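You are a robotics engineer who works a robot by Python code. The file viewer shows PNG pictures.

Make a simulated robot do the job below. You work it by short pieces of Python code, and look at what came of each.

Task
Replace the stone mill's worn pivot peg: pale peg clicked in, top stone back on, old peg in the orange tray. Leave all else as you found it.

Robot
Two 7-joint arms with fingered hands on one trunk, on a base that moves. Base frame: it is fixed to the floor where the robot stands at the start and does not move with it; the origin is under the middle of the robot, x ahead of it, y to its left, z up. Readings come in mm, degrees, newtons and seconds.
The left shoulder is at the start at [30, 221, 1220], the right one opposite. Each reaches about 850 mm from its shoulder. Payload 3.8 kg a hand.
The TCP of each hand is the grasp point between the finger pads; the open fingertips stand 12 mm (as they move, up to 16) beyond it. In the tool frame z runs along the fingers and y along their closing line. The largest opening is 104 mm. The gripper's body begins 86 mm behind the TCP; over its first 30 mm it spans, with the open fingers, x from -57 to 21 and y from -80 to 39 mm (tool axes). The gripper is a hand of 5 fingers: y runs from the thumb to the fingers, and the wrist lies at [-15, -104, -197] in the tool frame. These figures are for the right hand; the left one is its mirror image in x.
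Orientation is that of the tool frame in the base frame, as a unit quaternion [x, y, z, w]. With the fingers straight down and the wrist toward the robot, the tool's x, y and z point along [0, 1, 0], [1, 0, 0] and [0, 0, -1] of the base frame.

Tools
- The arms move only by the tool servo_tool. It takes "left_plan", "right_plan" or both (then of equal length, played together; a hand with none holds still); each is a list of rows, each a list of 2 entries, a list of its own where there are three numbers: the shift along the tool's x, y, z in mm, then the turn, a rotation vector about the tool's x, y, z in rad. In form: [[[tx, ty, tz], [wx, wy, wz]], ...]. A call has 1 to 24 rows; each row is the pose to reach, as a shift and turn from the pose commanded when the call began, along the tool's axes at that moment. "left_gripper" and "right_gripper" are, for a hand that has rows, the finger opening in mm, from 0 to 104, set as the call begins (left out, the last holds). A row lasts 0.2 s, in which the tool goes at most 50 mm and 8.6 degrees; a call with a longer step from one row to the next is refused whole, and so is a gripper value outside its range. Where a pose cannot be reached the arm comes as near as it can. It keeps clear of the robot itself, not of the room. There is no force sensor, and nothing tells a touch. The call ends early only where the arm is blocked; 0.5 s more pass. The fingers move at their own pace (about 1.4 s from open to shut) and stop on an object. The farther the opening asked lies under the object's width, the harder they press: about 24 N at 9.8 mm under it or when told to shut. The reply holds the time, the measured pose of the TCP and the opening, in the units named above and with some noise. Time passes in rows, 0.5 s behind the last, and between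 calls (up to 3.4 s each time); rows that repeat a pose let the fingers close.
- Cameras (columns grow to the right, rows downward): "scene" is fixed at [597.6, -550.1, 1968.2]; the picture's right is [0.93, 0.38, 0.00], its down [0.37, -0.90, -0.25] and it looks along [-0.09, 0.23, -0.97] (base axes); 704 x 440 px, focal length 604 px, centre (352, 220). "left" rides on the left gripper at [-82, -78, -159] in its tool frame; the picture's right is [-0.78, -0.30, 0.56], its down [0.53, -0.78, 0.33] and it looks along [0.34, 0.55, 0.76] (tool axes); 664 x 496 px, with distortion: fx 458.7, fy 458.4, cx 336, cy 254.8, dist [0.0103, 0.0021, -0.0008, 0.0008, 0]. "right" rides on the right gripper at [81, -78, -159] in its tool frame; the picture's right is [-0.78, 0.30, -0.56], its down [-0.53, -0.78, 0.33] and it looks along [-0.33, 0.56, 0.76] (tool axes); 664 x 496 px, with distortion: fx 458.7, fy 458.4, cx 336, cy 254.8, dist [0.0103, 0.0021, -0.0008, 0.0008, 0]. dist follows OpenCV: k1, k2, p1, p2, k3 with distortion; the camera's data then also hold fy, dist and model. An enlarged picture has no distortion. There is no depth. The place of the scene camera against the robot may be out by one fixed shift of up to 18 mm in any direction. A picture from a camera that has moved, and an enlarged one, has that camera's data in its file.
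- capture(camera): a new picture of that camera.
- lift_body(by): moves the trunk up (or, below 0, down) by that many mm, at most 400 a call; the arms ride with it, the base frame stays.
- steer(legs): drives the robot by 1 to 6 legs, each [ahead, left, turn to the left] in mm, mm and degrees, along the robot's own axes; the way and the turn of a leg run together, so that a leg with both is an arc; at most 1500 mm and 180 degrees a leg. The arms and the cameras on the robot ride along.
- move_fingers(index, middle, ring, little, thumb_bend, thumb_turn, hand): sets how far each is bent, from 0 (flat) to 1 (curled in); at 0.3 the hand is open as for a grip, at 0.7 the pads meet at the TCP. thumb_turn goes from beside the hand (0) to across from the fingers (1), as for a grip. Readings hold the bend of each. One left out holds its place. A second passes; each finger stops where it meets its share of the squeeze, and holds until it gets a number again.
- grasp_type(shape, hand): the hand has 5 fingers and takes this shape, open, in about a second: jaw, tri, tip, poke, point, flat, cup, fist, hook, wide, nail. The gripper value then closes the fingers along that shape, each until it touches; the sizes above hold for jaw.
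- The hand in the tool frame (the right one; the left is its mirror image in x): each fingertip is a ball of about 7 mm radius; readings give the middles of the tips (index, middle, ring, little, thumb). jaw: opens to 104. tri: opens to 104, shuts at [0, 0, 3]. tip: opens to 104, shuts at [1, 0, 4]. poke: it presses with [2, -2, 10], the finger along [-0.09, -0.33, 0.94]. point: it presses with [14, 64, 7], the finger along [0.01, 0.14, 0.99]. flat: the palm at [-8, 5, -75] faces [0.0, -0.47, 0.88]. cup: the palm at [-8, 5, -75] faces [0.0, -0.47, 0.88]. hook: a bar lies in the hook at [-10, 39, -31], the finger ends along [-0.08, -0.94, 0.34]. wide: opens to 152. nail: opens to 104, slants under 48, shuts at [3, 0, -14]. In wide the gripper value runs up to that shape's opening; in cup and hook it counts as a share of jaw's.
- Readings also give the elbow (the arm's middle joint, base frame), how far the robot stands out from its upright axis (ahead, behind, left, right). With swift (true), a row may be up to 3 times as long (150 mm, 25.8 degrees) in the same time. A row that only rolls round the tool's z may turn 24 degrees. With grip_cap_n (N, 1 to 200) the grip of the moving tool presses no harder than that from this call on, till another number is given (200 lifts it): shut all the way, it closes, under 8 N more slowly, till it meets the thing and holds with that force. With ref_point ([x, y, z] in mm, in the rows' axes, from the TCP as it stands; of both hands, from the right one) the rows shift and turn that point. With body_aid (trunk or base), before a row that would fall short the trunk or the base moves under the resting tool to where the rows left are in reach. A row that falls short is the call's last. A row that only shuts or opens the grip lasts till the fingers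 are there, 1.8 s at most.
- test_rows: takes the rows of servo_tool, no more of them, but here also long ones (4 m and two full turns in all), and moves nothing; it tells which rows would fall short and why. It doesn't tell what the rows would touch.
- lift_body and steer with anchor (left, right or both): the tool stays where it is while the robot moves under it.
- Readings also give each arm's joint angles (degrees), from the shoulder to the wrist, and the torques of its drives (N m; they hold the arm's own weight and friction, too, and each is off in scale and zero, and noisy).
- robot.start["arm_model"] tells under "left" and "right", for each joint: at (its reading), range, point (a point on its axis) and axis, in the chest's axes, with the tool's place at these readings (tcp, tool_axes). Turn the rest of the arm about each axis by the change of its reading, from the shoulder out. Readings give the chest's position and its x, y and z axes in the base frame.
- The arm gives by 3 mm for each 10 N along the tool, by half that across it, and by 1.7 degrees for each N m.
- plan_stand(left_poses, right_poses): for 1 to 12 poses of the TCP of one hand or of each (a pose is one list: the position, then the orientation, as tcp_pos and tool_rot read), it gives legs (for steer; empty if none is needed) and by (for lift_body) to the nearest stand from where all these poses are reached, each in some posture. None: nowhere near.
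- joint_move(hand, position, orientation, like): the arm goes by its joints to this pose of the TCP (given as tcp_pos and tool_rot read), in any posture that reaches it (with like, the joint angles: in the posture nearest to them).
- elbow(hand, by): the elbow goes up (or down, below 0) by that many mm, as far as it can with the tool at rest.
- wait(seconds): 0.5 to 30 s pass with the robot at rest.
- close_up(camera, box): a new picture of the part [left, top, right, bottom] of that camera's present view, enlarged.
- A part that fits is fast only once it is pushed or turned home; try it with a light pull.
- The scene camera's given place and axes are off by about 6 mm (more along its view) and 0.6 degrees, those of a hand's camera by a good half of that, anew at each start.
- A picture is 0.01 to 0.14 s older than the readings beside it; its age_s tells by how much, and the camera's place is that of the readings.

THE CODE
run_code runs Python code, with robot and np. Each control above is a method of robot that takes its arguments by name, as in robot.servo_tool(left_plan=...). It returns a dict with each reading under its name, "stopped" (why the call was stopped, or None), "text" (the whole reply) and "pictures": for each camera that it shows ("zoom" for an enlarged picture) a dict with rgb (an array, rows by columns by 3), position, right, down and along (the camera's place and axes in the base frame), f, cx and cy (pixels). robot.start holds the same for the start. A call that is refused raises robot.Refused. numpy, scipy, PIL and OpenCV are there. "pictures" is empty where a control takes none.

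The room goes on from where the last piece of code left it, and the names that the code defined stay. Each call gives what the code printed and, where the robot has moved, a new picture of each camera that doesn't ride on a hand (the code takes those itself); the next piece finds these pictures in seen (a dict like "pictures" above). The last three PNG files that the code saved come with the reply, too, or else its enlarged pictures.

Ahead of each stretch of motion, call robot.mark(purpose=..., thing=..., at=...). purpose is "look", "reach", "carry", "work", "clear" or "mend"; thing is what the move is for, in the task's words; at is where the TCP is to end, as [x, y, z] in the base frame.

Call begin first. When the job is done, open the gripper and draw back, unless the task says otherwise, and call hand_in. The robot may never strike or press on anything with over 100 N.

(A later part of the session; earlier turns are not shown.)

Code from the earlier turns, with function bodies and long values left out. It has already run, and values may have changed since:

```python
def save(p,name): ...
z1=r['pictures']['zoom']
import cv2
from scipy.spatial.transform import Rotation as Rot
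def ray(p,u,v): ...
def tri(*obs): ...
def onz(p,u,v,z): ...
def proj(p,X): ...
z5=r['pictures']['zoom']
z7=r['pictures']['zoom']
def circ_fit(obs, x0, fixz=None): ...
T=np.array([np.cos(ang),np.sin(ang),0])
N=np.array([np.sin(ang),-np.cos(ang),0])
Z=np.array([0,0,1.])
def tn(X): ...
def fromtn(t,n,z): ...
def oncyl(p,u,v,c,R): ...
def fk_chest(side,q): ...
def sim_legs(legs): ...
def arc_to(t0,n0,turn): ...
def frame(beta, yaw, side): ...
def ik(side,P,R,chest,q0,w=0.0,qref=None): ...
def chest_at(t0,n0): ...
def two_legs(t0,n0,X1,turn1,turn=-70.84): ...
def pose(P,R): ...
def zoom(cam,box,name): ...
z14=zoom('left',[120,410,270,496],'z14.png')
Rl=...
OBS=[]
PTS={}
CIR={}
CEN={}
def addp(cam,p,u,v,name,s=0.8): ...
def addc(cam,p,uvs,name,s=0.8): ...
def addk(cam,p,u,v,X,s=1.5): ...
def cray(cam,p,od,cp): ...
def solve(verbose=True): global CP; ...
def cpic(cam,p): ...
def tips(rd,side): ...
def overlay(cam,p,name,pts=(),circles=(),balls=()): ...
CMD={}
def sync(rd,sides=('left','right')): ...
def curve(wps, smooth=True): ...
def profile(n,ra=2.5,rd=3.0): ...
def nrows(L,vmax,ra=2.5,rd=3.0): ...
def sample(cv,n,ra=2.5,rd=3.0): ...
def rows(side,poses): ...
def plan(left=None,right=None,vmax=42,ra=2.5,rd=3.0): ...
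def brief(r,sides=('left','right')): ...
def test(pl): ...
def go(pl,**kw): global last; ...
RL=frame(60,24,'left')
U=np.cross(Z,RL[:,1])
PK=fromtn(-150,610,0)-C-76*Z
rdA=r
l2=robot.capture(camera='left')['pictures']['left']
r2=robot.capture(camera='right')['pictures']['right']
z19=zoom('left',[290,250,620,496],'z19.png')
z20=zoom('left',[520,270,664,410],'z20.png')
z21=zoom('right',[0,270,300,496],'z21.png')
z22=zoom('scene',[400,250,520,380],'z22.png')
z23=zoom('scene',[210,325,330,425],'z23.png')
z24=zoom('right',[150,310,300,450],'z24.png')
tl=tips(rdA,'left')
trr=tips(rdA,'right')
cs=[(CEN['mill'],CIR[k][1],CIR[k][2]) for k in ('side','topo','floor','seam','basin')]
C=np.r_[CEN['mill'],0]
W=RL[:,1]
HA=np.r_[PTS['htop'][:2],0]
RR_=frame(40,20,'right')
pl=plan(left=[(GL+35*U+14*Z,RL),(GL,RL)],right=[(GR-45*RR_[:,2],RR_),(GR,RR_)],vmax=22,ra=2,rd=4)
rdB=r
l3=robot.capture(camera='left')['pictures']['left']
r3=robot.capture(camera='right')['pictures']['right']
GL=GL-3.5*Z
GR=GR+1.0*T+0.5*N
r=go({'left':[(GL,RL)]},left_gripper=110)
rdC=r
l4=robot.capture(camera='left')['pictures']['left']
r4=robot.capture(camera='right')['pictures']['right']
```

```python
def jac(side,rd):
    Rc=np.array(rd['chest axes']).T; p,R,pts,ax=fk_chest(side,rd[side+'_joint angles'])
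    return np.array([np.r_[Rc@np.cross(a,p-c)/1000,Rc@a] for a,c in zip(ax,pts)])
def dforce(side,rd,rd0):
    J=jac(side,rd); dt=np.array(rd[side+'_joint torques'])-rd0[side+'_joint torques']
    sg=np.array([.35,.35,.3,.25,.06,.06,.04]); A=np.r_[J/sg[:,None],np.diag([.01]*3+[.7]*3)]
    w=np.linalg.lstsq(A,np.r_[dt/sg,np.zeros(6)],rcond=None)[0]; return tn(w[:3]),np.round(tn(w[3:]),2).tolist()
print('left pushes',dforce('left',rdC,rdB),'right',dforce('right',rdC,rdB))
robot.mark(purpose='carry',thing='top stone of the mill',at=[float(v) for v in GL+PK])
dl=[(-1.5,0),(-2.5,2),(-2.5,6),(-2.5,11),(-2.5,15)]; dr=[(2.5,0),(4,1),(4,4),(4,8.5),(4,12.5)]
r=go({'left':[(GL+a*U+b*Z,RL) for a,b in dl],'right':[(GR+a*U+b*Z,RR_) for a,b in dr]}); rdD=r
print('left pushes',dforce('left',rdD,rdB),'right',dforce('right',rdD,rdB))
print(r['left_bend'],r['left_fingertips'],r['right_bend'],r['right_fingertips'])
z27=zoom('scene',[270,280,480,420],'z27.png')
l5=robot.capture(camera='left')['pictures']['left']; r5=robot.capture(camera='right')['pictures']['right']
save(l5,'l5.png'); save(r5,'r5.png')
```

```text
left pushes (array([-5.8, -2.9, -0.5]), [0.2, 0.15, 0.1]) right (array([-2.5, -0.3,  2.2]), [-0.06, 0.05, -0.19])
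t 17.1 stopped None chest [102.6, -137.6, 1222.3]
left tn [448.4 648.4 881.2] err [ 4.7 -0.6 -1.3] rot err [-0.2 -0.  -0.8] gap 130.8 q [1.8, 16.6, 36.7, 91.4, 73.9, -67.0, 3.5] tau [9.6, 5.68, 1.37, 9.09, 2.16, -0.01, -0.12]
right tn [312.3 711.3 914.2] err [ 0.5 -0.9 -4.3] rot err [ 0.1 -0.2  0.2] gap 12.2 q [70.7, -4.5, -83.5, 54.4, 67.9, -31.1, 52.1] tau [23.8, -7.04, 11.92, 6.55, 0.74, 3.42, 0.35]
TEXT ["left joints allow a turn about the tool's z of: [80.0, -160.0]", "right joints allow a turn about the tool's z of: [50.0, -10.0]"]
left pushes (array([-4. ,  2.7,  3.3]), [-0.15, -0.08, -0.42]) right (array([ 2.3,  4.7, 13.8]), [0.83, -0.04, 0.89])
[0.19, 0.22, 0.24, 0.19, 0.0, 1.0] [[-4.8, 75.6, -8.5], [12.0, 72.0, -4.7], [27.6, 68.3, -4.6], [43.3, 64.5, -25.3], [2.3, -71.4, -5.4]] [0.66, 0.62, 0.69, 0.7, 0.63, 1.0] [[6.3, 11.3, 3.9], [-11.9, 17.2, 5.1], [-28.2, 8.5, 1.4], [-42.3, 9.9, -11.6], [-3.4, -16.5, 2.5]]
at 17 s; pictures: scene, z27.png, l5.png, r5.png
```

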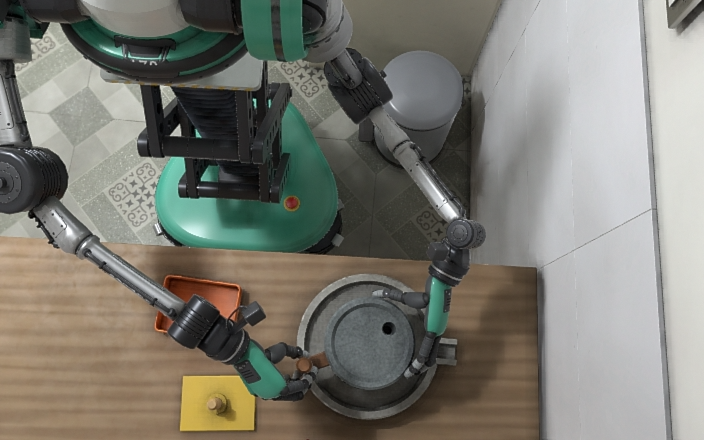

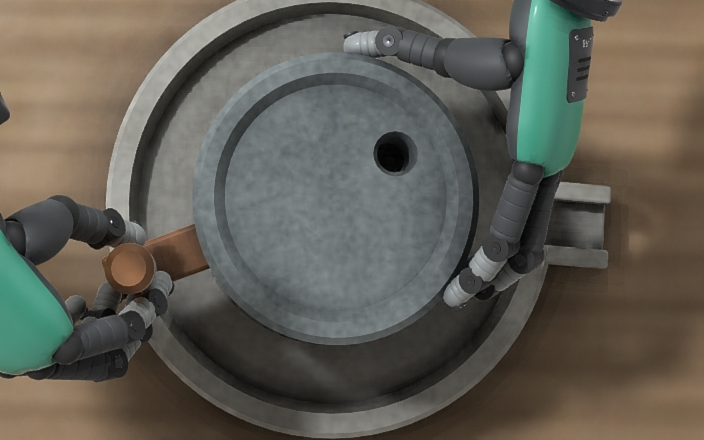

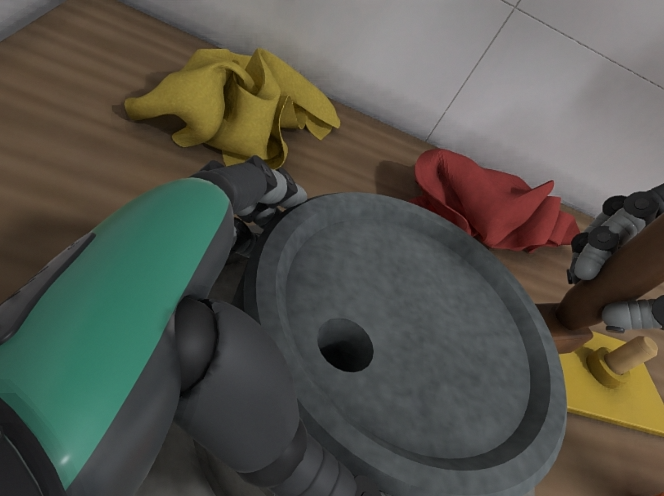

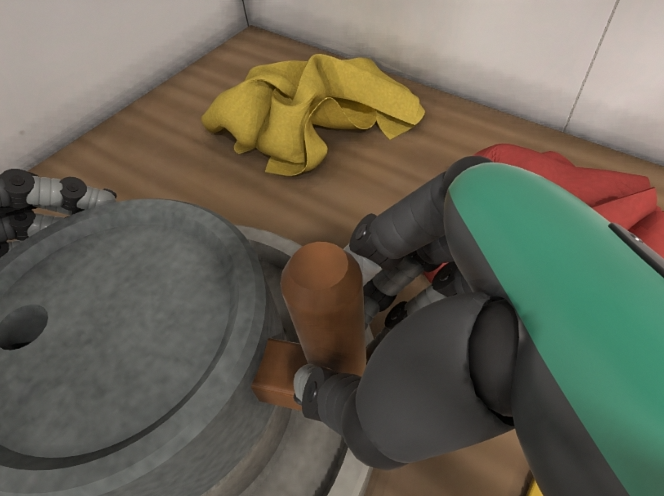

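```python
cs=[(CEN['mill'],CIR[k][1],CIR[k][2]) for k in ('side','floor','seam')]
z28=zoom('right',[130,190,430,450],'z28.png'); z29=zoom('left',[220,170,664,496],'z29.png')
overlay('right',z28,'z28.png',circles=cs,pts=[PTS['htop'],PTS['cb'],PTS['cc']],balls=tips(rdD,'right'))
overlay('left',z29,'z29.png',circles=cs,pts=[PTS['hole'],PTS['peg']],balls=tips(rdD,'left'))
overlay('right',r4,'o1.png',circles=cs,pts=[PTS['htop'],PTS['cb'],PTS['cc']])
print(rdD['text'])
```

```text
time_s: 17.1
left_tcp_pos: [635.5, -466.4, 881.2]
left_tool_rot: [0.803, 0.324, -0.466, 0.182]
left_finger_gap: 130.8
left_shape: wide
left_bend: [0.19, 0.22, 0.24, 0.19, 0.0, 1.0]
left_fingertips: [[-4.8, 75.6, -8.5], [12.0, 72.0, -4.7], [27.6, 68.3, -4.6], [43.3, 64.5, -25.3], [2.3, -71.4, -5.4]]
left_joint angles: [1.8, 16.6, 36.7, 91.4, 73.9, -67.0, 3.5]
left_joint torques: [9.6, 5.68, 1.37, 9.09, 2.16, -0.01, -0.12]
left_elbow: [419.7, -83.2, 944.5]
right_tcp_pos: [527.4, -570.3, 914.2]
right_tool_rot: [0.887, 0.313, 0.32, -0.115]
right_finger_gap: 12.2
right_shape: jaw
right_bend: [0.66, 0.62, 0.69, 0.7, 0.63, 1.0]
right_fingertips: [[6.3, 11.3, 3.9], [-11.9, 17.2, 5.1], [-28.2, 8.5, 1.4], [-42.3, 9.9, -11.6], [-3.4, -16.5, 2.5]]
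right_joint angles: [70.7, -4.5, -83.5, 54.4, 67.9, -31.1, 52.1]
right_joint torques: [23.8, -7.04, 11.92, 6.55, 0.74, 3.42, 0.35]
right_elbow: [39.2, -485.3, 1109.6]
left joints allow a turn about the tool's z of: [80.0, -160.0]
right joints allow a turn about the tool's z of: [50.0, -10.0]
trunk travel left (down, up): [-294.0, 162.0]
robot x, y, heading: [104.4, -144.4, -70.9]
stands out: [604.0, 372.0, 578.0, 350.0]
chest position: [102.6, -137.6, 1222.3]
chest axes: [[0.3271, -0.9422, -0.0726], [0.9446, 0.3281, -0.0016], [0.0253, -0.0681, 0.9974]]
at 17 s; pictures: z28.png, z29.png, o1.png
```

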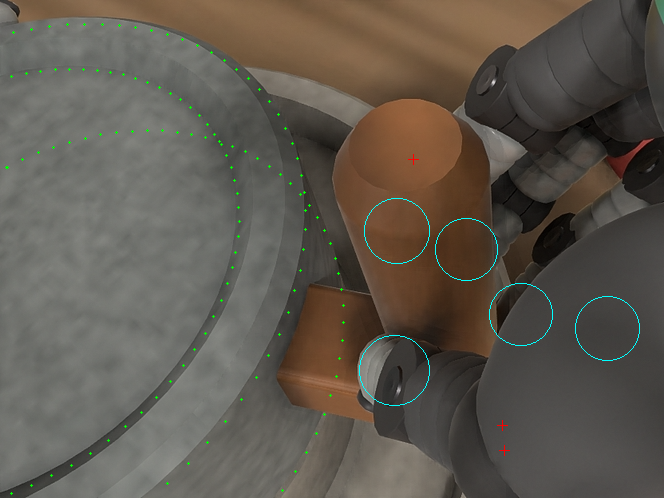

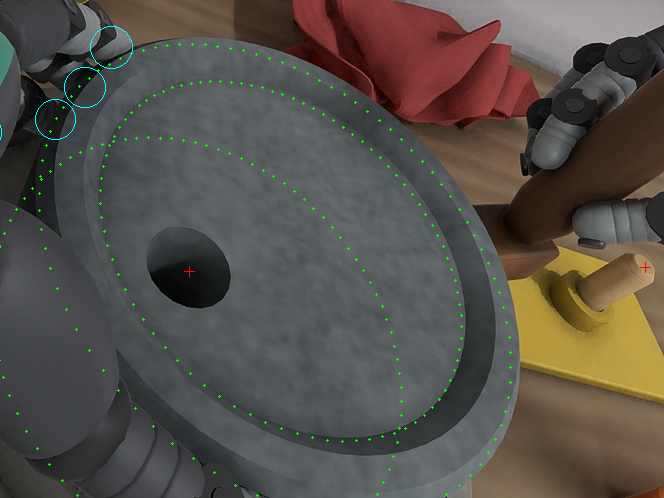

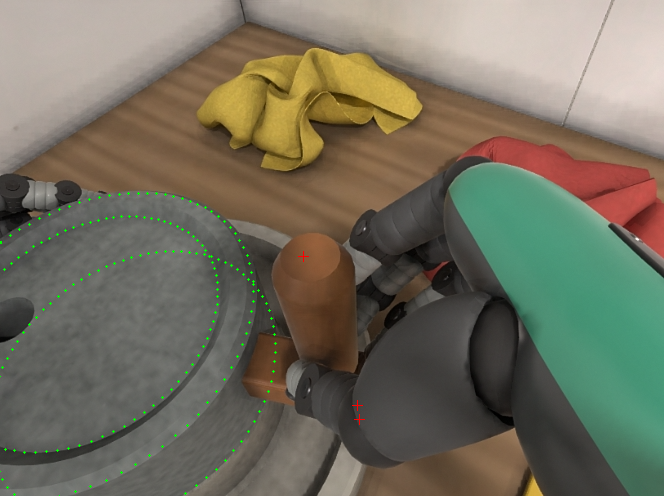

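```python
robot.mark(purpose='mend',thing='grip on the top stone',at=[float(v) for v in GL-10*U-1.5*Z])
dl=[(-1.5,9),(-1.5,2),(-3,-1.5),(-7,-1.5),(-11,-1.5)]; dr=[(3.5,7),(3.5,2),(5,0),(8,0),(10,0)]
r=go({'left':[(GL+a*U+b*Z,RL) for a,b in dl],'right':[(GR+a*U+b*Z,RR_) for a,b in dr]}); rdE=r
def uw(F): 
    X=fromtn(*F); return np.array([X@U,X@W,X[2]])
def status(r):
    for s in ('left','right'):
        f,m=dforce(s,r,rdB); print(s,'force on stone u,w,z',uw(f),'moment',np.round(uw(m)*10)/10,'bend',r[s+'_bend'],r[s+'_fingertips'])
    print('left tips r,z',[(float(np.linalg.norm((t_-C)[:2]).round(1)),float(t_[2].round(1))) for t_ in tips(r,'left')])
status(r)
z30=zoom('scene',[270,280,480,420],'z30.png')
l6=robot.capture(camera='left')['pictures']['left']; r6=robot.capture(camera='right')['pictures']['right']
save(l6,'l6.png'); save(r6,'r6.png')
```

```text
t 18.7 stopped None chest [101.6, -135.8, 1223.0]
left tn [443.7 648.7 869.4] err [ 7.9 -3.7  3.4] rot err [-0.8 -0.1 -0.3] gap 139.3 q [2.1, 15.6, 36.0, 89.7, 73.9, -65.4, 1.2] tau [6.21, 1.54, -3.66, 7.66, 1.61, -1.99, -0.13]
right tn [316.8 709.2 910.8] err [-0.5 -0.5  4.8] rot err [-0.9 -0.5 -0.7] gap 12.5 q [70.1, -5.6, -83.6, 53.1, 66.6, -29.6, 52.0] tau [14.14, -3.97, 4.77, 3.01, 0.38, 0.21, 0.08]
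TEXT ["left joints allow a turn about the tool's z of: [80.0, -160.0]", "right joints allow a turn about the tool's z of: [50.0, 0.0]"]
left force on stone u,w,z [-14.2  -6.1  -1.1] moment [0.1 0.4 0.3] bend [0.18, 0.22, 0.24, 0.19, 0.0, 1.0] [[-5.9, 77.3, -9.1], [12.8, 74.5, -5.3], [28.3, 68.9, -4.4], [43.3, 64.5, -25.3], [3.3, -77.3, -10.4]]
right force on stone u,w,z [ 0.9  6.1 -4.5] moment [1.2 0.4 1. ] bend [0.72, 0.65, 0.68, 0.7, 0.64, 0.99] [[5.0, 3.2, 1.4], [-9.8, 14.4, 3.0], [-28.7, 11.4, -0.4], [-42.3, 9.9, -11.6], [5.5, -10.2, 1.3]]
left tips r,z [(82.7, 879.2), (83.2, 861.1), (82.6, 847.2), (97.6, 844.6), (91.9, 871.6)]
at 19 s; pictures: scene, z30.png, l6.png, r6.png
```

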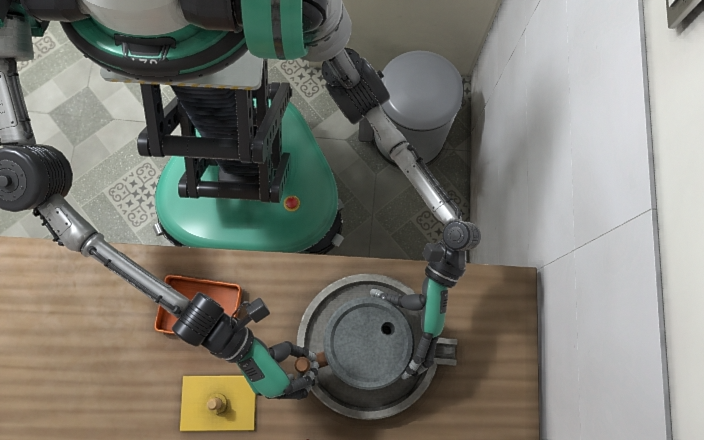

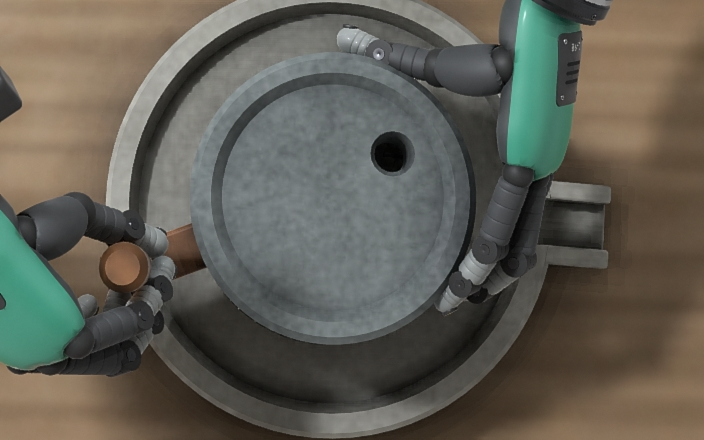

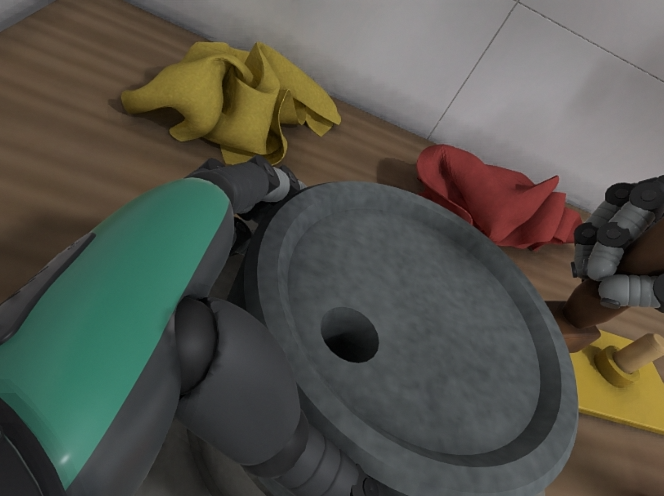

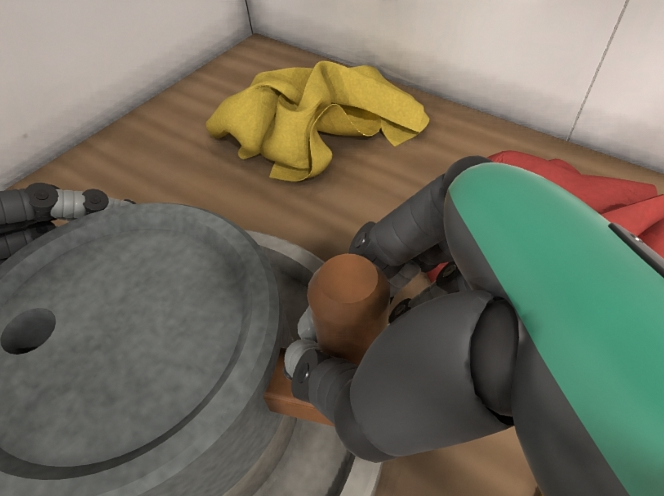

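```python
for nm,rd in (('A',rdA),('B',rdB),('C',rdC),('D',rdD),('E',rdE)):
    for s in ('left','right'):
        Rc_=np.array(rd['chest axes']).T; p,R,_,_=fk_chest(s,rd[s+'_joint angles'])
        print(nm,s,'meas-FK uwz',uw(tn(np.array(rd[s+'_tcp_pos'])-(Rc_@p+rd['chest position']))),end=' | ')
    print()
print('tau for 10N -u',np.round(jac('left',rdE)@np.r_[-10*U,0,0,0],2), 'obs',np.round(np.array(rdE['left_joint torques'])-rdB['left_joint torques'],2))
print('tau for 10N +z',np.round(jac('left',rdE)@np.r_[10*Z,0,0,0],2))
def palm_pose(side,contact,npalm,s=-5,zt=None,roll=0.0):
    # contact: xy of the contact, palm normal npalm (horizontal), s: contact's place along the fingers from the palm point; zt: TCP height
    sg=1 if side=='left' else -1
    f=np.cross(Z,npalm)*sg
    n=npalm*np.cos(np.radians(roll))+Z*np.sin(np.radians(roll))
    y=0.882*f-0.471*n; z=0.471*f+0.882*n; y/=np.linalg.norm(y); z/=np.linalg.norm(z); R=np.c_[np.cross(y,z),y,z]
    loc=np.array([sg*25,5+0.882*s,-75+0.471*s])
    P=np.r_[contact[:2],zt-25]-R@loc
    return P,R
PLp=palm_pose('left',C+79.6*U,-U,zt=898); PRp=palm_pose('right',C-133.4*U,U,zt=897)
print(tn(PLp[0]),np.round(PLp[1].T@Z,2),tn(PRp[0]),np.round(PRp[1].T@Z,2), tn(PLp[1][:,1]*100), tn(PRp[1][:,1]*100))
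def xf(PR,c0,c1,yaw):
    Ry=Rot.from_euler('z',yaw,degrees=True).as_matrix(); return c1+Ry@(PR[0]-c0),Ry@PR[1]
CPK=fromtn(-150,590,-73)
KL=[PLp,xf(PLp,C,C+60*Z,0),xf(PLp,C,CPK+133*Z,-24),xf(PLp,C,CPK,-24)]; KR=[PRp,xf(PRp,C,C+60*Z,0),xf(PRp,C,CPK+133*Z,-24),xf(PRp,C,CPK,-24)]
print(robot.plan_stand(left_poses=[pose(*k) for k in KL],right_poses=[pose(*k) for k in KR])['text'])
test({'left':KL,'right':KR})
for dz in (0,-100,-160):
  ch=(np.array(rdE['chest position'])+dz*Z,np.array(rdE['chest axes']).T)
  for side,K in (('left',KL),('right',KR)):
    q=np.array(rdE[side+'_joint angles'])
    for P,R in K:
        q,e,el=ik(side,P,R,ch,q); print(dz,side,q,round(e,1),el)
```

```text
A left meas-FK uwz [ 0.6 -0.   0.3] | A right meas-FK uwz [ 0.2 -0.5  0.1] | 
B left meas-FK uwz [ 0.2 -0.9  0.6] | B right meas-FK uwz [-0.2 -0.8  0.5] | 
C left meas-FK uwz [ 1.3  1.9 -0.5] | C right meas-FK uwz [0.3 1.8 0.9] | 
D left meas-FK uwz [-0.6  0.2 -0.1] | D right meas-FK uwz [-0.4  0.9  1. ] | 
E left meas-FK uwz [ 0.2 -1.8 -0.6] | E right meas-FK uwz [-1.1 -0.8 -1. ] | 
tau for 10N -u [ 1.4 -3.  -4.3  0.9  1.  -0.9  0.1] obs [-0.7 -5.1 -6.8  0.4  0.8 -2.3  0. ]
tau for 10N +z [4.5 1.7 1.3 3.8 1.9 0.6 0.3]
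[440.3 694.1 898. ] [-1.  0.  0.] [370.9 725.  897. ] [1. 0. 0.] [78.9 61.4  0. ] [-7.2 99.7 -0. ]
legs: None
by: None
4 rows: right hand would fall short: row 1 (row 1: the arm is stretched; short by 8.0 mm and 8.0 degrees; another posture of the arm reaches the last pose; with body_aid the robot looks for a place from which the rows are in reach)
left fingertips at the last pose, as now bent (base frame): [[134.0, -682.0, 833.0], [130.0, -682.0, 815.0], [125.0, -679.0, 799.0], [136.0, -662.0, 784.0], [22.0, -576.0, 825.0]]
right fingertips at the last pose, as now bent (base frame): [[0.0, -664.0, 831.0], [0.0, -674.0, 816.0], [-2.0, -671.0, 797.0], [-14.0, -668.0, 784.0], [2.0, -650.0, 831.0]]
0 left [ -3.8   7.6  27.5  90.2 106.5 -28.4  -7.1] 0.0 [324.6 187.4 931.5]
0 left [ -8.4  15.1  23.7 101.1  95.3 -21.   14.3] 0.0 [360.2 167.1 941.9]
0 left [ 19.5   6.5 -64.1  94.3 113.1  39.9  -8.3] 0.0 [279.3 291.4 941. ]
0 left [ 22.    1.3 -71.2  64.9  86.2  42.8  29.1] 0.0 [251.4 300.1 944.8]
0 right [ 54.4 -23.  -89.9  20.2  65.   27.   85.8] 12.0 [ -27.7  399.5 1056.5]
0 right [ 55.4 -15.1 -80.3  39.2  77.2  18.3  64.8] 0.0 [ -65.   418.8 1053.2]
0 right [  8.1  82.6 -51.1 110.   76.1  40.5  78.8] 0.0 [-455.8  225.  1162. ]
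0 right [  9.8  60.  -56.   82.4  54.9  45.9  89.6] 0.0 [-410.1  235.5 1056.6]
-100 left [-11.4  22.8  21.6 107.2  82.8 -16.   35. ] 0.0 [395.8 156.6 857.3]
-100 left [-10.   24.8  24.8 114.7  61.8 -21.9  59.9] 0.0 [406.3 163.6 861.3]
-100 left [ 11.4  -2.7 -52.2 107.8 -48.8 -37.2 136.9] 0.0 [235.8 256.  834.3]
-100 left [  0.8  -7.  -44.1  89.4 -89.8 -18.9 172. ] 3.6 [216.6 205.8 832.1]
-100 right [ 56.4 -10.9 -77.   50.2 100.2  14.6  39.8] 0.0 [-85.6 428.2 954.1]
-100 right [ 66.7  -6.2 -84.7  60.8 134.3  19.5  19. ] 0.0 [-108.   457.8  991.3]
-100 right [ 22.7  98.6 -57.9 124.2  88.6  37.5  77.7] 0.0 [-461.6  211.1 1144. ]
-100 right [  7.2  76.8 -51.4 104.2  70.6  41.   80.9] 0.0 [-448.3  225.5 1033.3]
-160 left [-10.   24.8  24.8 114.7  61.8 -21.9  59.9] 0.0 [406.3 163.6 801.3]
-160 left [ -4.8  24.8  28.4 120.2  53.1 -32.3  70.5] 0.0 [407.7 186.4 799.8]
-160 left [ 20.9  -1.7 -55.3 113.1 -39.3 -48.8 133. ] 0.0 [239.9 301.6 786.5]
-160 left [  3.2  -5.3 -47.3  98.6 -66.6 -24.4 150. ] 0.0 [224.2 216.9 771.2]
-160 right [ 45.1 -15.  -51.2  60.8  -0.7  -8.5 113.7] 0.0 [-71.4 396.7 864.6]
-160 right [ 52.1 -11.9 -55.3  67.4  -0.1 -16.8 122.3] 0.0 [-84.9 421.6 885.8]
-160 right [-49.6  65.   37.5 130.1  42.9   4.8 113.9] 0.0 [-441.7  130.   978.8]
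-160 right [ 10.   87.3 -51.6 114.4  80.3  40.3  77.7] 0.0 [-459.7  224.3 1026.2]
at 19 s; pictures: scene
```

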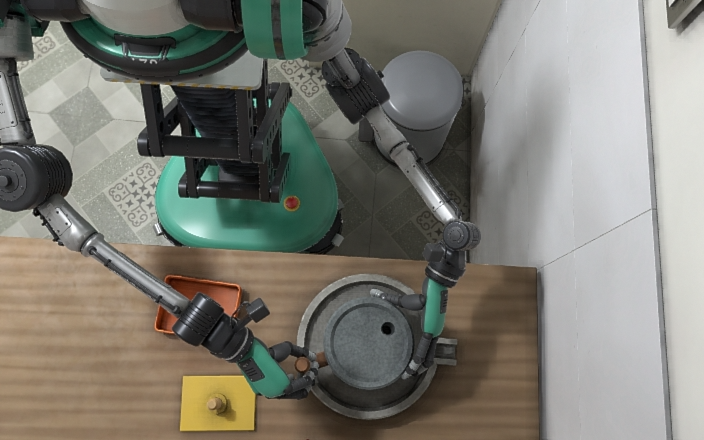

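```python
robot.mark(purpose='mend',thing='grip on the top stone',at=[float(v) for v in PLp[0]])
pl0={'left':[(GL-5*U-1*Z,RL),(GL+2*U,RL),(GL+6*U+1*Z,RL)],'right':[(GR+7*U+2*Z,RR_),(GR+5*U+3*Z,RR_),(GR+4*U+4*Z,RR_)]}
sv=dict(CMD); CMD['left']=pl0['left'][-1]; CMD['right']=pl0['right'][-1]
pl1=plan(left=[(GL+45*U+22*Z,frame(68,30,'left'))],right=[(GR-82*U+30*Z,frame(52,16,'right'))],vmax=25,ra=2.5,rd=2); CMD.update(sv)
pl={s:pl0[s]+pl1[s] for s in pl0}; test(pl)
r=go(pl,left_gripper=152,right_gripper=66)
r=robot.grasp_type(shape='flat',hand='left'); r=robot.grasp_type(shape='flat',hand='right')
print(r['left_bend'],r['left_fingertips'],r['right_bend'],r['right_fingertips'])
r=robot.lift_body(by=-100,anchor='both'); last=r; brief(r); print(r['chest axes'],r['stands out'],r['left_elbow'],r['right_elbow']); rdF=r
z31=zoom('scene',[200,250,520,440],'z31.png')
l7=robot.capture(camera='left')['pictures']['left']; r7=robot.capture(camera='right')['pictures']['right']
save(l7,'l7.png'); save(r7,'r7.png')
```

```text
9 rows: every row is in reach
left fingertips at the last pose, as now bent (base frame): [[727.0, -482.0, 899.0], [727.0, -477.0, 881.0], [726.0, -469.0, 866.0], [739.0, -449.0, 860.0], [613.0, -378.0, 893.0]]
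right fingertips at the last pose, as now bent (base frame): [[468.0, -630.0, 940.0], [468.0, -643.0, 927.0], [455.0, -649.0, 914.0], [440.0, -658.0, 911.0], [460.0, -619.0, 940.0]]
t 20.8 stopped None chest [99.0, -138.2, 1222.1]
left tn [485.5 630.4 890.8] err [-1.6  0.8  1.3] rot err [ 0.2 -0.1 -0. ] gap 151.6 q [1.0, 15.5, 43.8, 88.0, 81.6, -67.4, 1.3] tau [6.68, 7.08, 3.21, 6.98, 0.94, 0.22, -0.14]
right tn [231.3 746.1 936.2] err [-1.9 -1.   0.2] rot err [-0.  -0.2  0.2] gap 64.6 q [65.9, 9.4, -75.1, 62.5, 83.1, -27.3, 39.2] tau [17.29, -2.4, 6.67, 3.95, 0.23, 0.75, -0.17]
TEXT ["left joints allow a turn about the tool's z of: [80.0, -150.0]", "right joints allow a turn about the tool's z of: [70.0, 0.0]"]
[0.0, 0.0, 0.0, 0.01, 0.7, 0.0] [[-11.6, 95.7, -23.9], [11.2, 106.3, -18.8], [32.1, 96.9, -23.9], [54.2, 74.5, -33.7], [-41.6, 55.4, -47.4]] [0.04, 0.04, 0.03, 0.04, 0.33, 0.16] [[11.3, 92.2, -18.4], [-9.6, 100.2, -13.5], [-32.0, 93.8, -21.0], [-53.9, 72.9, -33.8], [45.9, 54.3, -46.5]]
t 24.9 stopped None chest [110.3, -168.6, 1119.2]
left tn [486.  628.8 891.6] err [-1.  -0.8  2.1] rot err [-0.  -0.  -0.1] gap 0.2 q [1.9, 19.6, 48.7, 106.1, 82.2, -72.4, 19.3] tau [5.68, 7.46, 3.83, 6.47, 0.88, 0.69, -0.21]
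right tn [231.  746.4 936.6] err [-2.2 -0.8  0.6] rot err [-0.  -0.2  0.2] gap 0.1 q [80.5, 16.7, -74.2, 81.2, 71.3, -36.0, 62.7] tau [16.11, -1.55, 7.78, 2.85, -0.06, 1.07, -0.27]
[[0.3225, -0.9292, -0.1804], [0.9447, 0.3279, -0.0001], [0.0593, -0.1704, 0.9836]] [693.0, 372.0, 609.0, 350.0] [437.1, -72.7, 844.0] [-49.5, -551.4, 1022.9]
at 25 s; pictures: scene, z31.png, l7.png, r7.png
```

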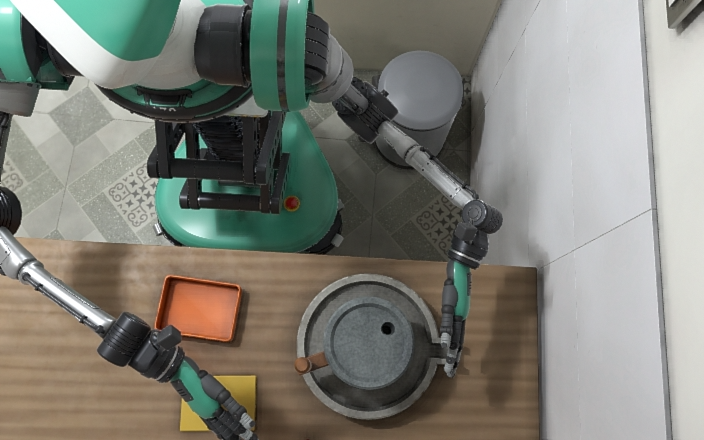

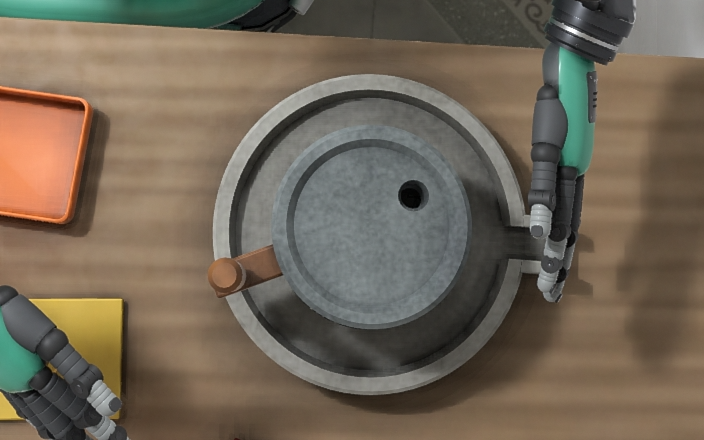

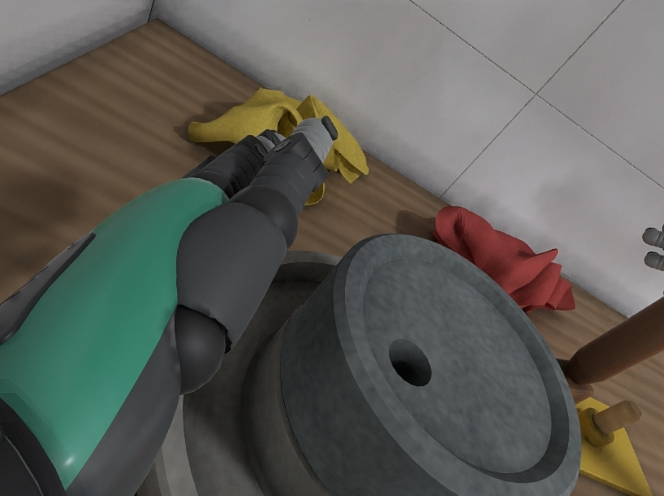

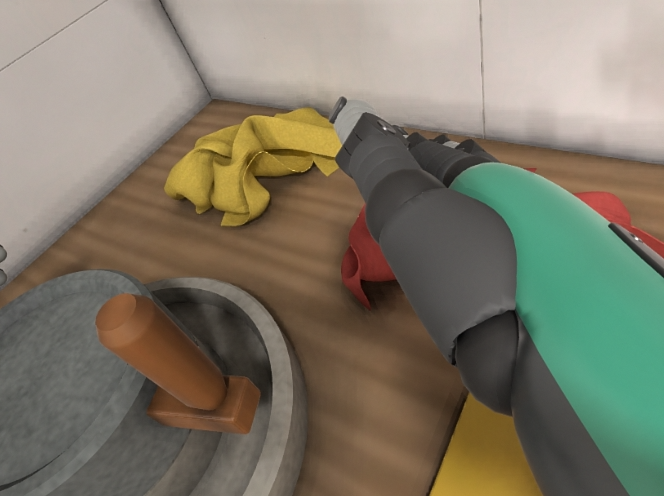

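```python
CMD['left']=(CMD['left'][0]+fromtn(-0.7,-0.5,2.0),CMD['left'][1]); CMD['right']=(CMD['right'][0]+fromtn(-1.9,-1.2,0.2),CMD['right'][1])
z32=zoom('scene',[280,255,480,435],'z32.png')
def gray(p): return cv2.GaussianBlur(cv2.cvtColor(p['rgb'],cv2.COLOR_RGB2GRAY).astype(np.float32),(0,0),1.0)
def shift(pa,pb,u,v,h=28,m=12):
    a=gray(pa)[v-h:v+h,u-h:u+h]; b=gray(pb)[v-h-m:v+h+m,u-h-m:u+h+m]
    c=cv2.matchTemplate(b,a,cv2.TM_CCOEFF_NORMED); _,mx,_,(x,y)=cv2.minMaxLoc(c)
    f=lambda l,c0,r_:(l-r_)/(2*(l-2*c0+r_))
    return np.array([x+f(*c[y,x-1:x+2])-m,y+f(*c[y-1:y+2,x])-m]),round(mx,2)
for nm,(u,v,h) in dict(hole=(372,180,26),handle=(165,270,17),spout=(515,235,35),tex=(300,240,40)).items(): print(nm,shift(z1,z32,u,v,h))
r=robot.close_up(camera='scene',box=[425,225,505,385]); z33=r['pictures']['zoom']
tl=tips(rdF,'left'); Pl,Rl=np.array(rdF['left_tcp_pos']),Rot.from_quat(rdF['left_tool_rot']).as_matrix()
overlay('scene',z33,'z33.png',balls=tl,pts=[Pl+Rl@np.array([x,5+.882*s,-75+.471*s]) for x in (-15,) for s in (-50,-25,0,25)])
zz=zoom('left',[150,190,330,470],'z34.png'); overlay('left',zz,'z34.png',pts=[Pl+Rl@np.array([x,5+.882*s,-75+.471*s]) for x in (0,20,40) for s in (-25,0,25)])
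```

```text
hole (array([-1.6,  0.2], dtype=float32), 1.0)
handle (array([-2.5, -2. ], dtype=float32), 0.97)
Traceback (most recent call last):
  File "code26", line 10, in <module>
    for nm,(u,v,h) in dict(hole=(372,180,26),handle=(165,270,17),spout=(515,235,35),tex=(300,240,40)).items(): print(nm,shift(z1,z32,u,v,h))
                                                                                                                        ~~~~~^^^^^^^^^^^^^^
  File "code26", line 9, in shift
    return np.array([x+f(*c[y,x-1:x+2])-m,y+f(*c[y-1:y+2,x])-m]),round(mx,2)
                       ~^^^^^^^^^^^^^^^
TypeError: shift.<locals>.<lambda>() missing 3 required positional arguments: 'l', 'c0', and 'r_'
at 25 s; pictures: z32.png
```

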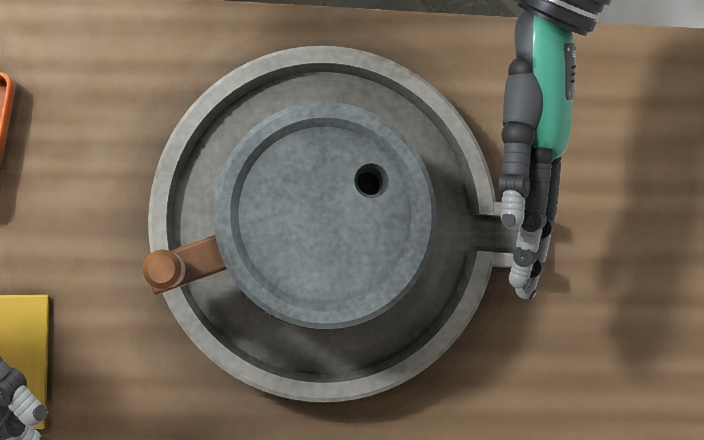

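```python
z33=zoom('scene',[425,225,505,385],'z33.png')
tl=tips(rdF,'left'); Pl,Rl=np.array(rdF['left_tcp_pos']),Rot.from_quat(rdF['left_tool_rot']).as_matrix()
overlay('scene',z33,'z33.png',balls=tl,pts=[Pl+Rl@np.array([x,5+.882*s,-75+.471*s]) for x in (8,) for s in (-50,-25,0,25)])
zz=zoom('left',[100,190,330,470],'z34.png'); overlay('left',zz,'z34.png',pts=[Pl+Rl@np.array([x,5+.882*s,-75+.471*s]) for x in (0,20,40) for s in (-50,-25,0,25)])
C1=fromtn(414.3,665.4,0); a1=np.radians(-22.9); U=fromtn(np.cos(a1),np.sin(a1),0); W=np.cross(U,Z)
print(tn(W*100))
PLp=palm_pose('left',C1+79.6*U,-U,s=-2,zt=898,roll=1.5); PRp=palm_pose('right',C1-133.4*U,U,s=-4,zt=897,roll=5)
pl=plan(left=[(PLp[0]+25*U+6*Z,PLp[1]),(PLp[0]+10*U,PLp[1])],right=[(PRp[0]-35*U+8*Z,PRp[1]),(PRp[0]-12*U,PRp[1])],vmax=35); test(pl)
for (Pa,Ra),(Pb,Rb) in zip(pl['left'],pl['right']): print(tn(Pa+Ra@[8,5,-75]),tn(Pb+Rb@[-8,5,-75]),tn(Pb+Rb@[-54,73,-34]),tn(Pb+Rb@[-15,-104,-197]))
print(robot.move_fingers.__doc__)
```

```text
[38.9 92.1  0. ]
12 rows: every row is in reach
left fingertips at the last pose, as now bent (base frame): [[745.0, -514.0, 909.0], [752.0, -523.0, 886.0], [745.0, -515.0, 865.0], [726.0, -498.0, 843.0], [716.0, -478.0, 938.0]]
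right fingertips at the last pose, as now bent (base frame): [[575.0, -670.0, 909.0], [580.0, -680.0, 886.0], [576.0, -672.0, 865.0], [560.0, -651.0, 843.0], [539.0, -641.0, 937.0]]
[551.4 596.7 912.5] [170.4 768.  975. ] [193.5 832.3 913.7] [  43.3  690.  1042.6]
[550.6 595.7 913.1] [169.2 766.8 971.3] [193.8 831.2 910.8] [  40.8  686.  1032.9]
[548.5 595.5 913.2] [170.5 764.5 964.4] [197.5 829.3 905.3] [  40.8  678.9 1016. ]
[545.4 597.  912.3] [175.7 761.9 956.6] [204.9 827.1 899. ] [ 45.7 671.3 998. ]
[541.4 599.9 910.6] [184.3 758.8 947.8] [215.6 824.6 892. ] [ 55.2 663.1 979.3]
[536.5 604.  908.3] [195.9 755.2 938.2] [229.1 821.7 884.4] [ 68.7 654.3 959.9]
[530.9 609.1 905.4] [210.1 750.9 928. ] [245.  818.2 876.2] [ 85.9 644.9 940.1]
[524.5 615.  902.1] [226.6 745.9 917.1] [262.9 814.1 867.5] [106.3 634.8 920.1]
[517.5 621.4 898.6] [244.8 740.1 905.7] [282.4 809.2 858.5] [129.6 623.9 900. ]
[510.3 627.7 895.5] [262.  734.5 896.1] [300.3 804.3 850.6] [151.1 614.5 884.2]
[501.1 631.1 891.4] [275.9 728.3 890.7] [314.3 798.2 845.3] [165.1 608.4 878.9]
[498.  632.2 890. ] [280.6 726.2 888.9] [318.9 796.1 843.5] [169.7 606.3 877.1]
None
at 25 s; pictures: scene, z33.png, z34.png
```

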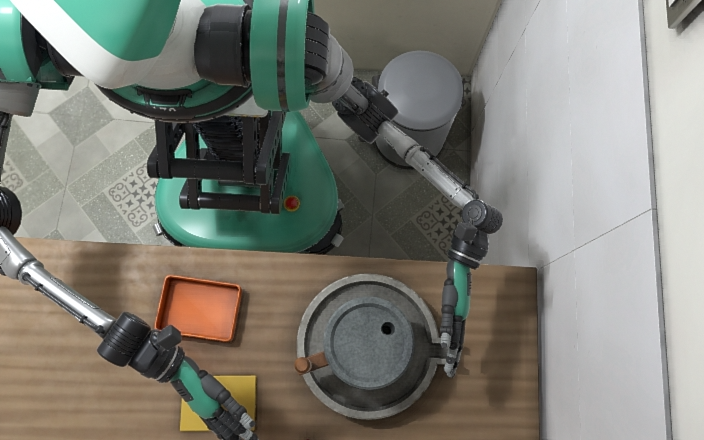

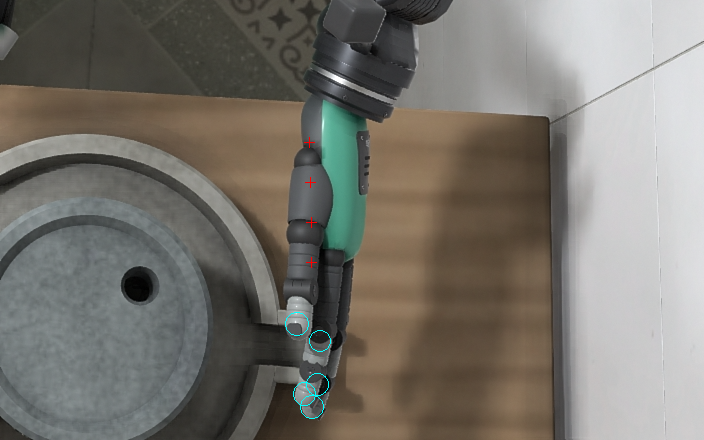

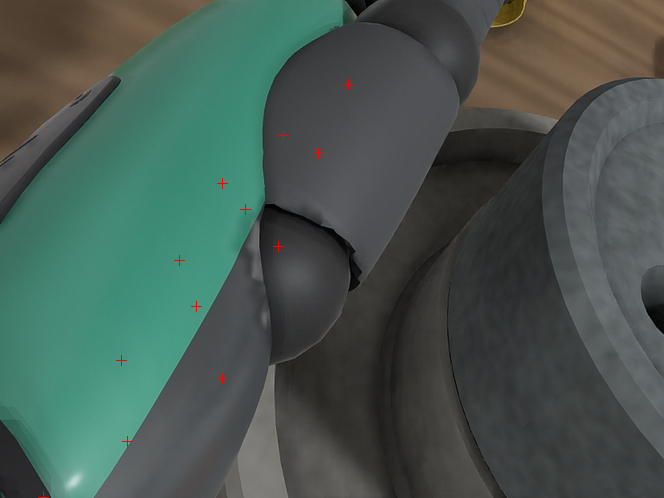

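```python
robot.mark(purpose='reach',thing='top stone of the mill',at=[float(v) for v in PRp[0]])
r=robot.move_fingers(thumb_bend=0.1,thumb_turn=0.65,hand='right'); print(r['right_bend'],r['right_fingertips']); last=r
th=np.array(r['right_fingertips'][4]); base=np.array([8,5-.882*55,-75-.471*55])
HA=C1-117.8*U
for Pb,Rb in pl['right']+[PRp]:
    pts=[Pb+Rb@(base+(th-base)*k) for k in np.linspace(0,1,8)]
    print(tn(pts[-1]),'min dist to handle axis',min(np.linalg.norm((p-HA)[:2]) for p in pts).round(1))
```

```text
[0.01, 0.0, 0.0, 0.01, 0.33, 0.2] [[10.5, 93.7, -21.5], [-10.6, 105.7, -20.3], [-32.9, 98.4, -23.2], [-55.3, 75.3, -35.7], [90.4, -1.5, -41.2]]
[ 251.7  738.6 1033.2] min dist to handle axis 60.6
[ 248.1  739.9 1033.9] min dist to handle axis 64.4
[ 244.8  741.7 1034. ] min dist to handle axis 68.2
[ 244.6  743.1 1032.5] min dist to handle axis 69.0
[ 247.1  743.9 1029.7] min dist to handle axis 67.2
[ 252.   743.9 1025.4] min dist to handle axis 62.9
[ 258.9  743.  1019.8] min dist to handle axis 56.7
[ 267.5  741.2 1012.9] min dist to handle axis 48.6
[ 277.4  738.2 1004.7] min dist to handle axis 39.1
[288.2 734.4 997. ] min dist to handle axis 29.1
[302.2 728.3 991.6] min dist to handle axis 14.5
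[306.8 726.2 989.8] min dist to handle axis 9.9
[317.8 721.5 989.8] min dist to handle axis 4.4
at 26 s; pictures: scene
```

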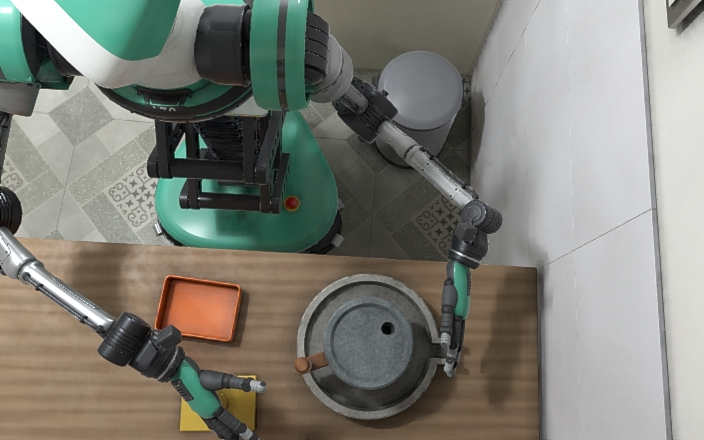

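```python
r=robot.capture(camera='right'); print(r['text']); save(r['pictures']['right'],'r8.png')
z35=zoom('scene',[160,340,300,440],'z35.png')
```

```text
taken
at 26 s; pictures: r8.png, z35.png
```

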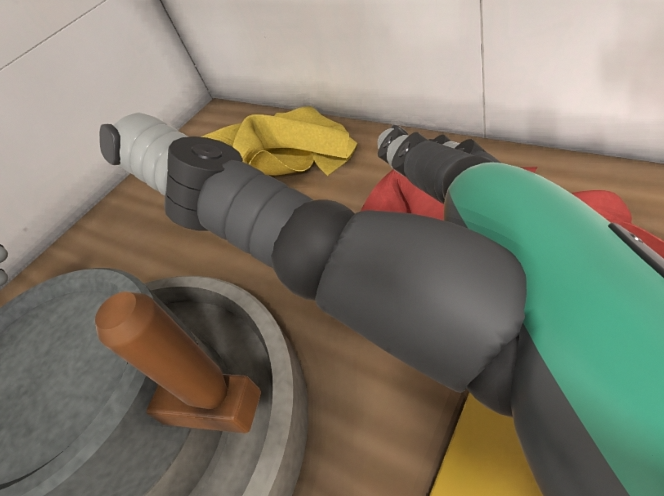

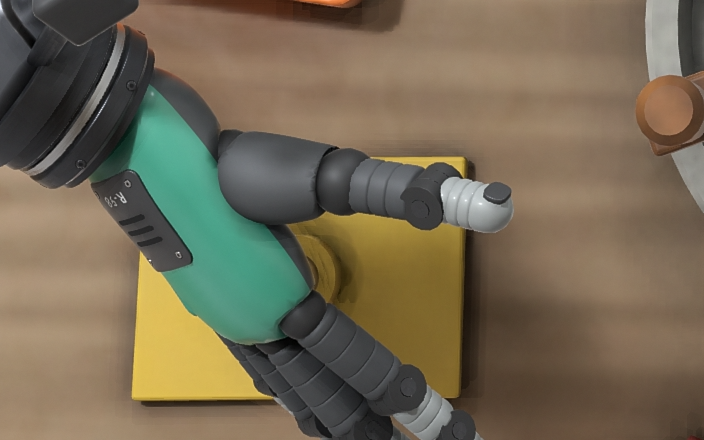

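```python
r=robot.move_fingers(thumb_bend=0.1,thumb_turn=0.9,hand='right'); print(r['right_bend'],r['right_fingertips']); last=r
th=np.array(r['right_fingertips'][4]); print('s,n',(th-[0,5,-75])@[0,.882,.471],(th-[0,5,-75])@[0,-.471,.882])
for Pb,Rb in pl['right'][5:]+[PRp]:
    pts=[Pb+Rb@(base+(th-base)*k) for k in np.linspace(0,1,8)]
    print(tn(pts[-1]),'min dist to handle axis',min(np.linalg.norm((p-HA)[:2]) for p in pts).round(1))
```

```text
[0.01, 0.0, 0.0, 0.01, 0.2, 0.62] [[10.5, 93.7, -21.5], [-10.6, 105.7, -20.3], [-32.9, 98.4, -23.2], [-55.3, 75.3, -35.7], [55.9, -72.2, -18.2]]
s,n -41.3376 86.4588
[261.1 672.8 985.6] min dist to handle axis 59.0
[274.4 672.  981.9] min dist to handle axis 50.3
[289.2 670.5 977.5] min dist to handle axis 44.0
[305.1 668.1 972.4] min dist to handle axis 41.8
[320.1 665.  967.3] min dist to handle axis 41.6
[334.1 658.9 961.9] min dist to handle axis 44.5
[338.7 656.8 960.1] min dist to handle axis 45.4
[349.7 652.1 960.1] min dist to handle axis 47.4
at 27 s; pictures: scene
```

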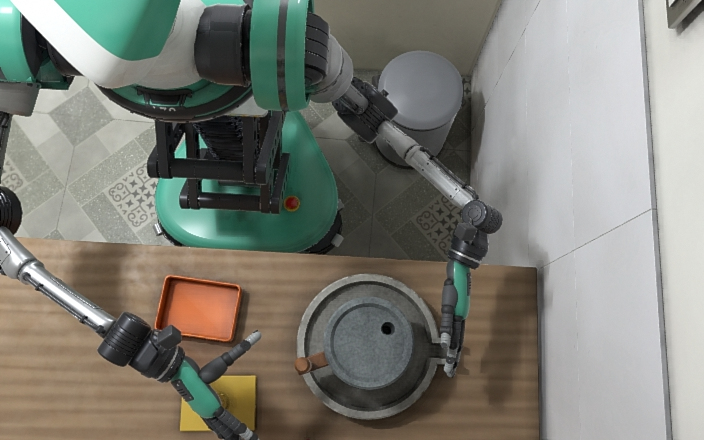

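```python
r=go(pl); rdG=r; print(r['right_fingertips'],r['left_elbow'],r['right_elbow'])
z36=zoom('scene',[250,270,480,430],'z36.png')
l9=robot.capture(camera='left')['pictures']['left']; r9=robot.capture(camera='right')['pictures']['right']
save(l9,'l9.png'); save(r9,'r9.png')
```

```text
t 30.3 stopped None chest [110.4, -168.4, 1119.2]
left tn [446.5 688.2 898.1] err [-0.6  1.  -1.7] rot err [ 0.3  0.3 -0.1] gap 0.2 q [-2.6, 6.5, 35.1, 112.3, 81.8, -35.1, 27.0] tau [5.24, 4.51, 3.17, 7.22, 0.48, 0.37, -0.22]
right tn [353.9 728.  902.6] err [-0.9 -0.5 -0.3] rot err [ 0.  -0.1 -0. ] gap 154.6 q [38.4, -15.9, -45.5, 64.2, 11.8, -2.7, 92.4] tau [11.46, -8.74, 1.47, 8.72, -0.18, 1.0, -0.29]
TEXT ["left joints allow a turn about the tool's z of: [180.0, -180.0]", "right joints allow a turn about the tool's z of: [80.0, 0.0]"]
[[10.6, 94.3, -22.2], [-10.6, 105.7, -20.3], [-32.9, 98.4, -23.2], [-55.3, 75.3, -35.7], [15.0, -74.8, -5.0]] [365.8, -77.3, 824.5] [59.0, -382.9, 879.1]
at 30 s; pictures: scene, z36.png, l9.png, r9.png
```

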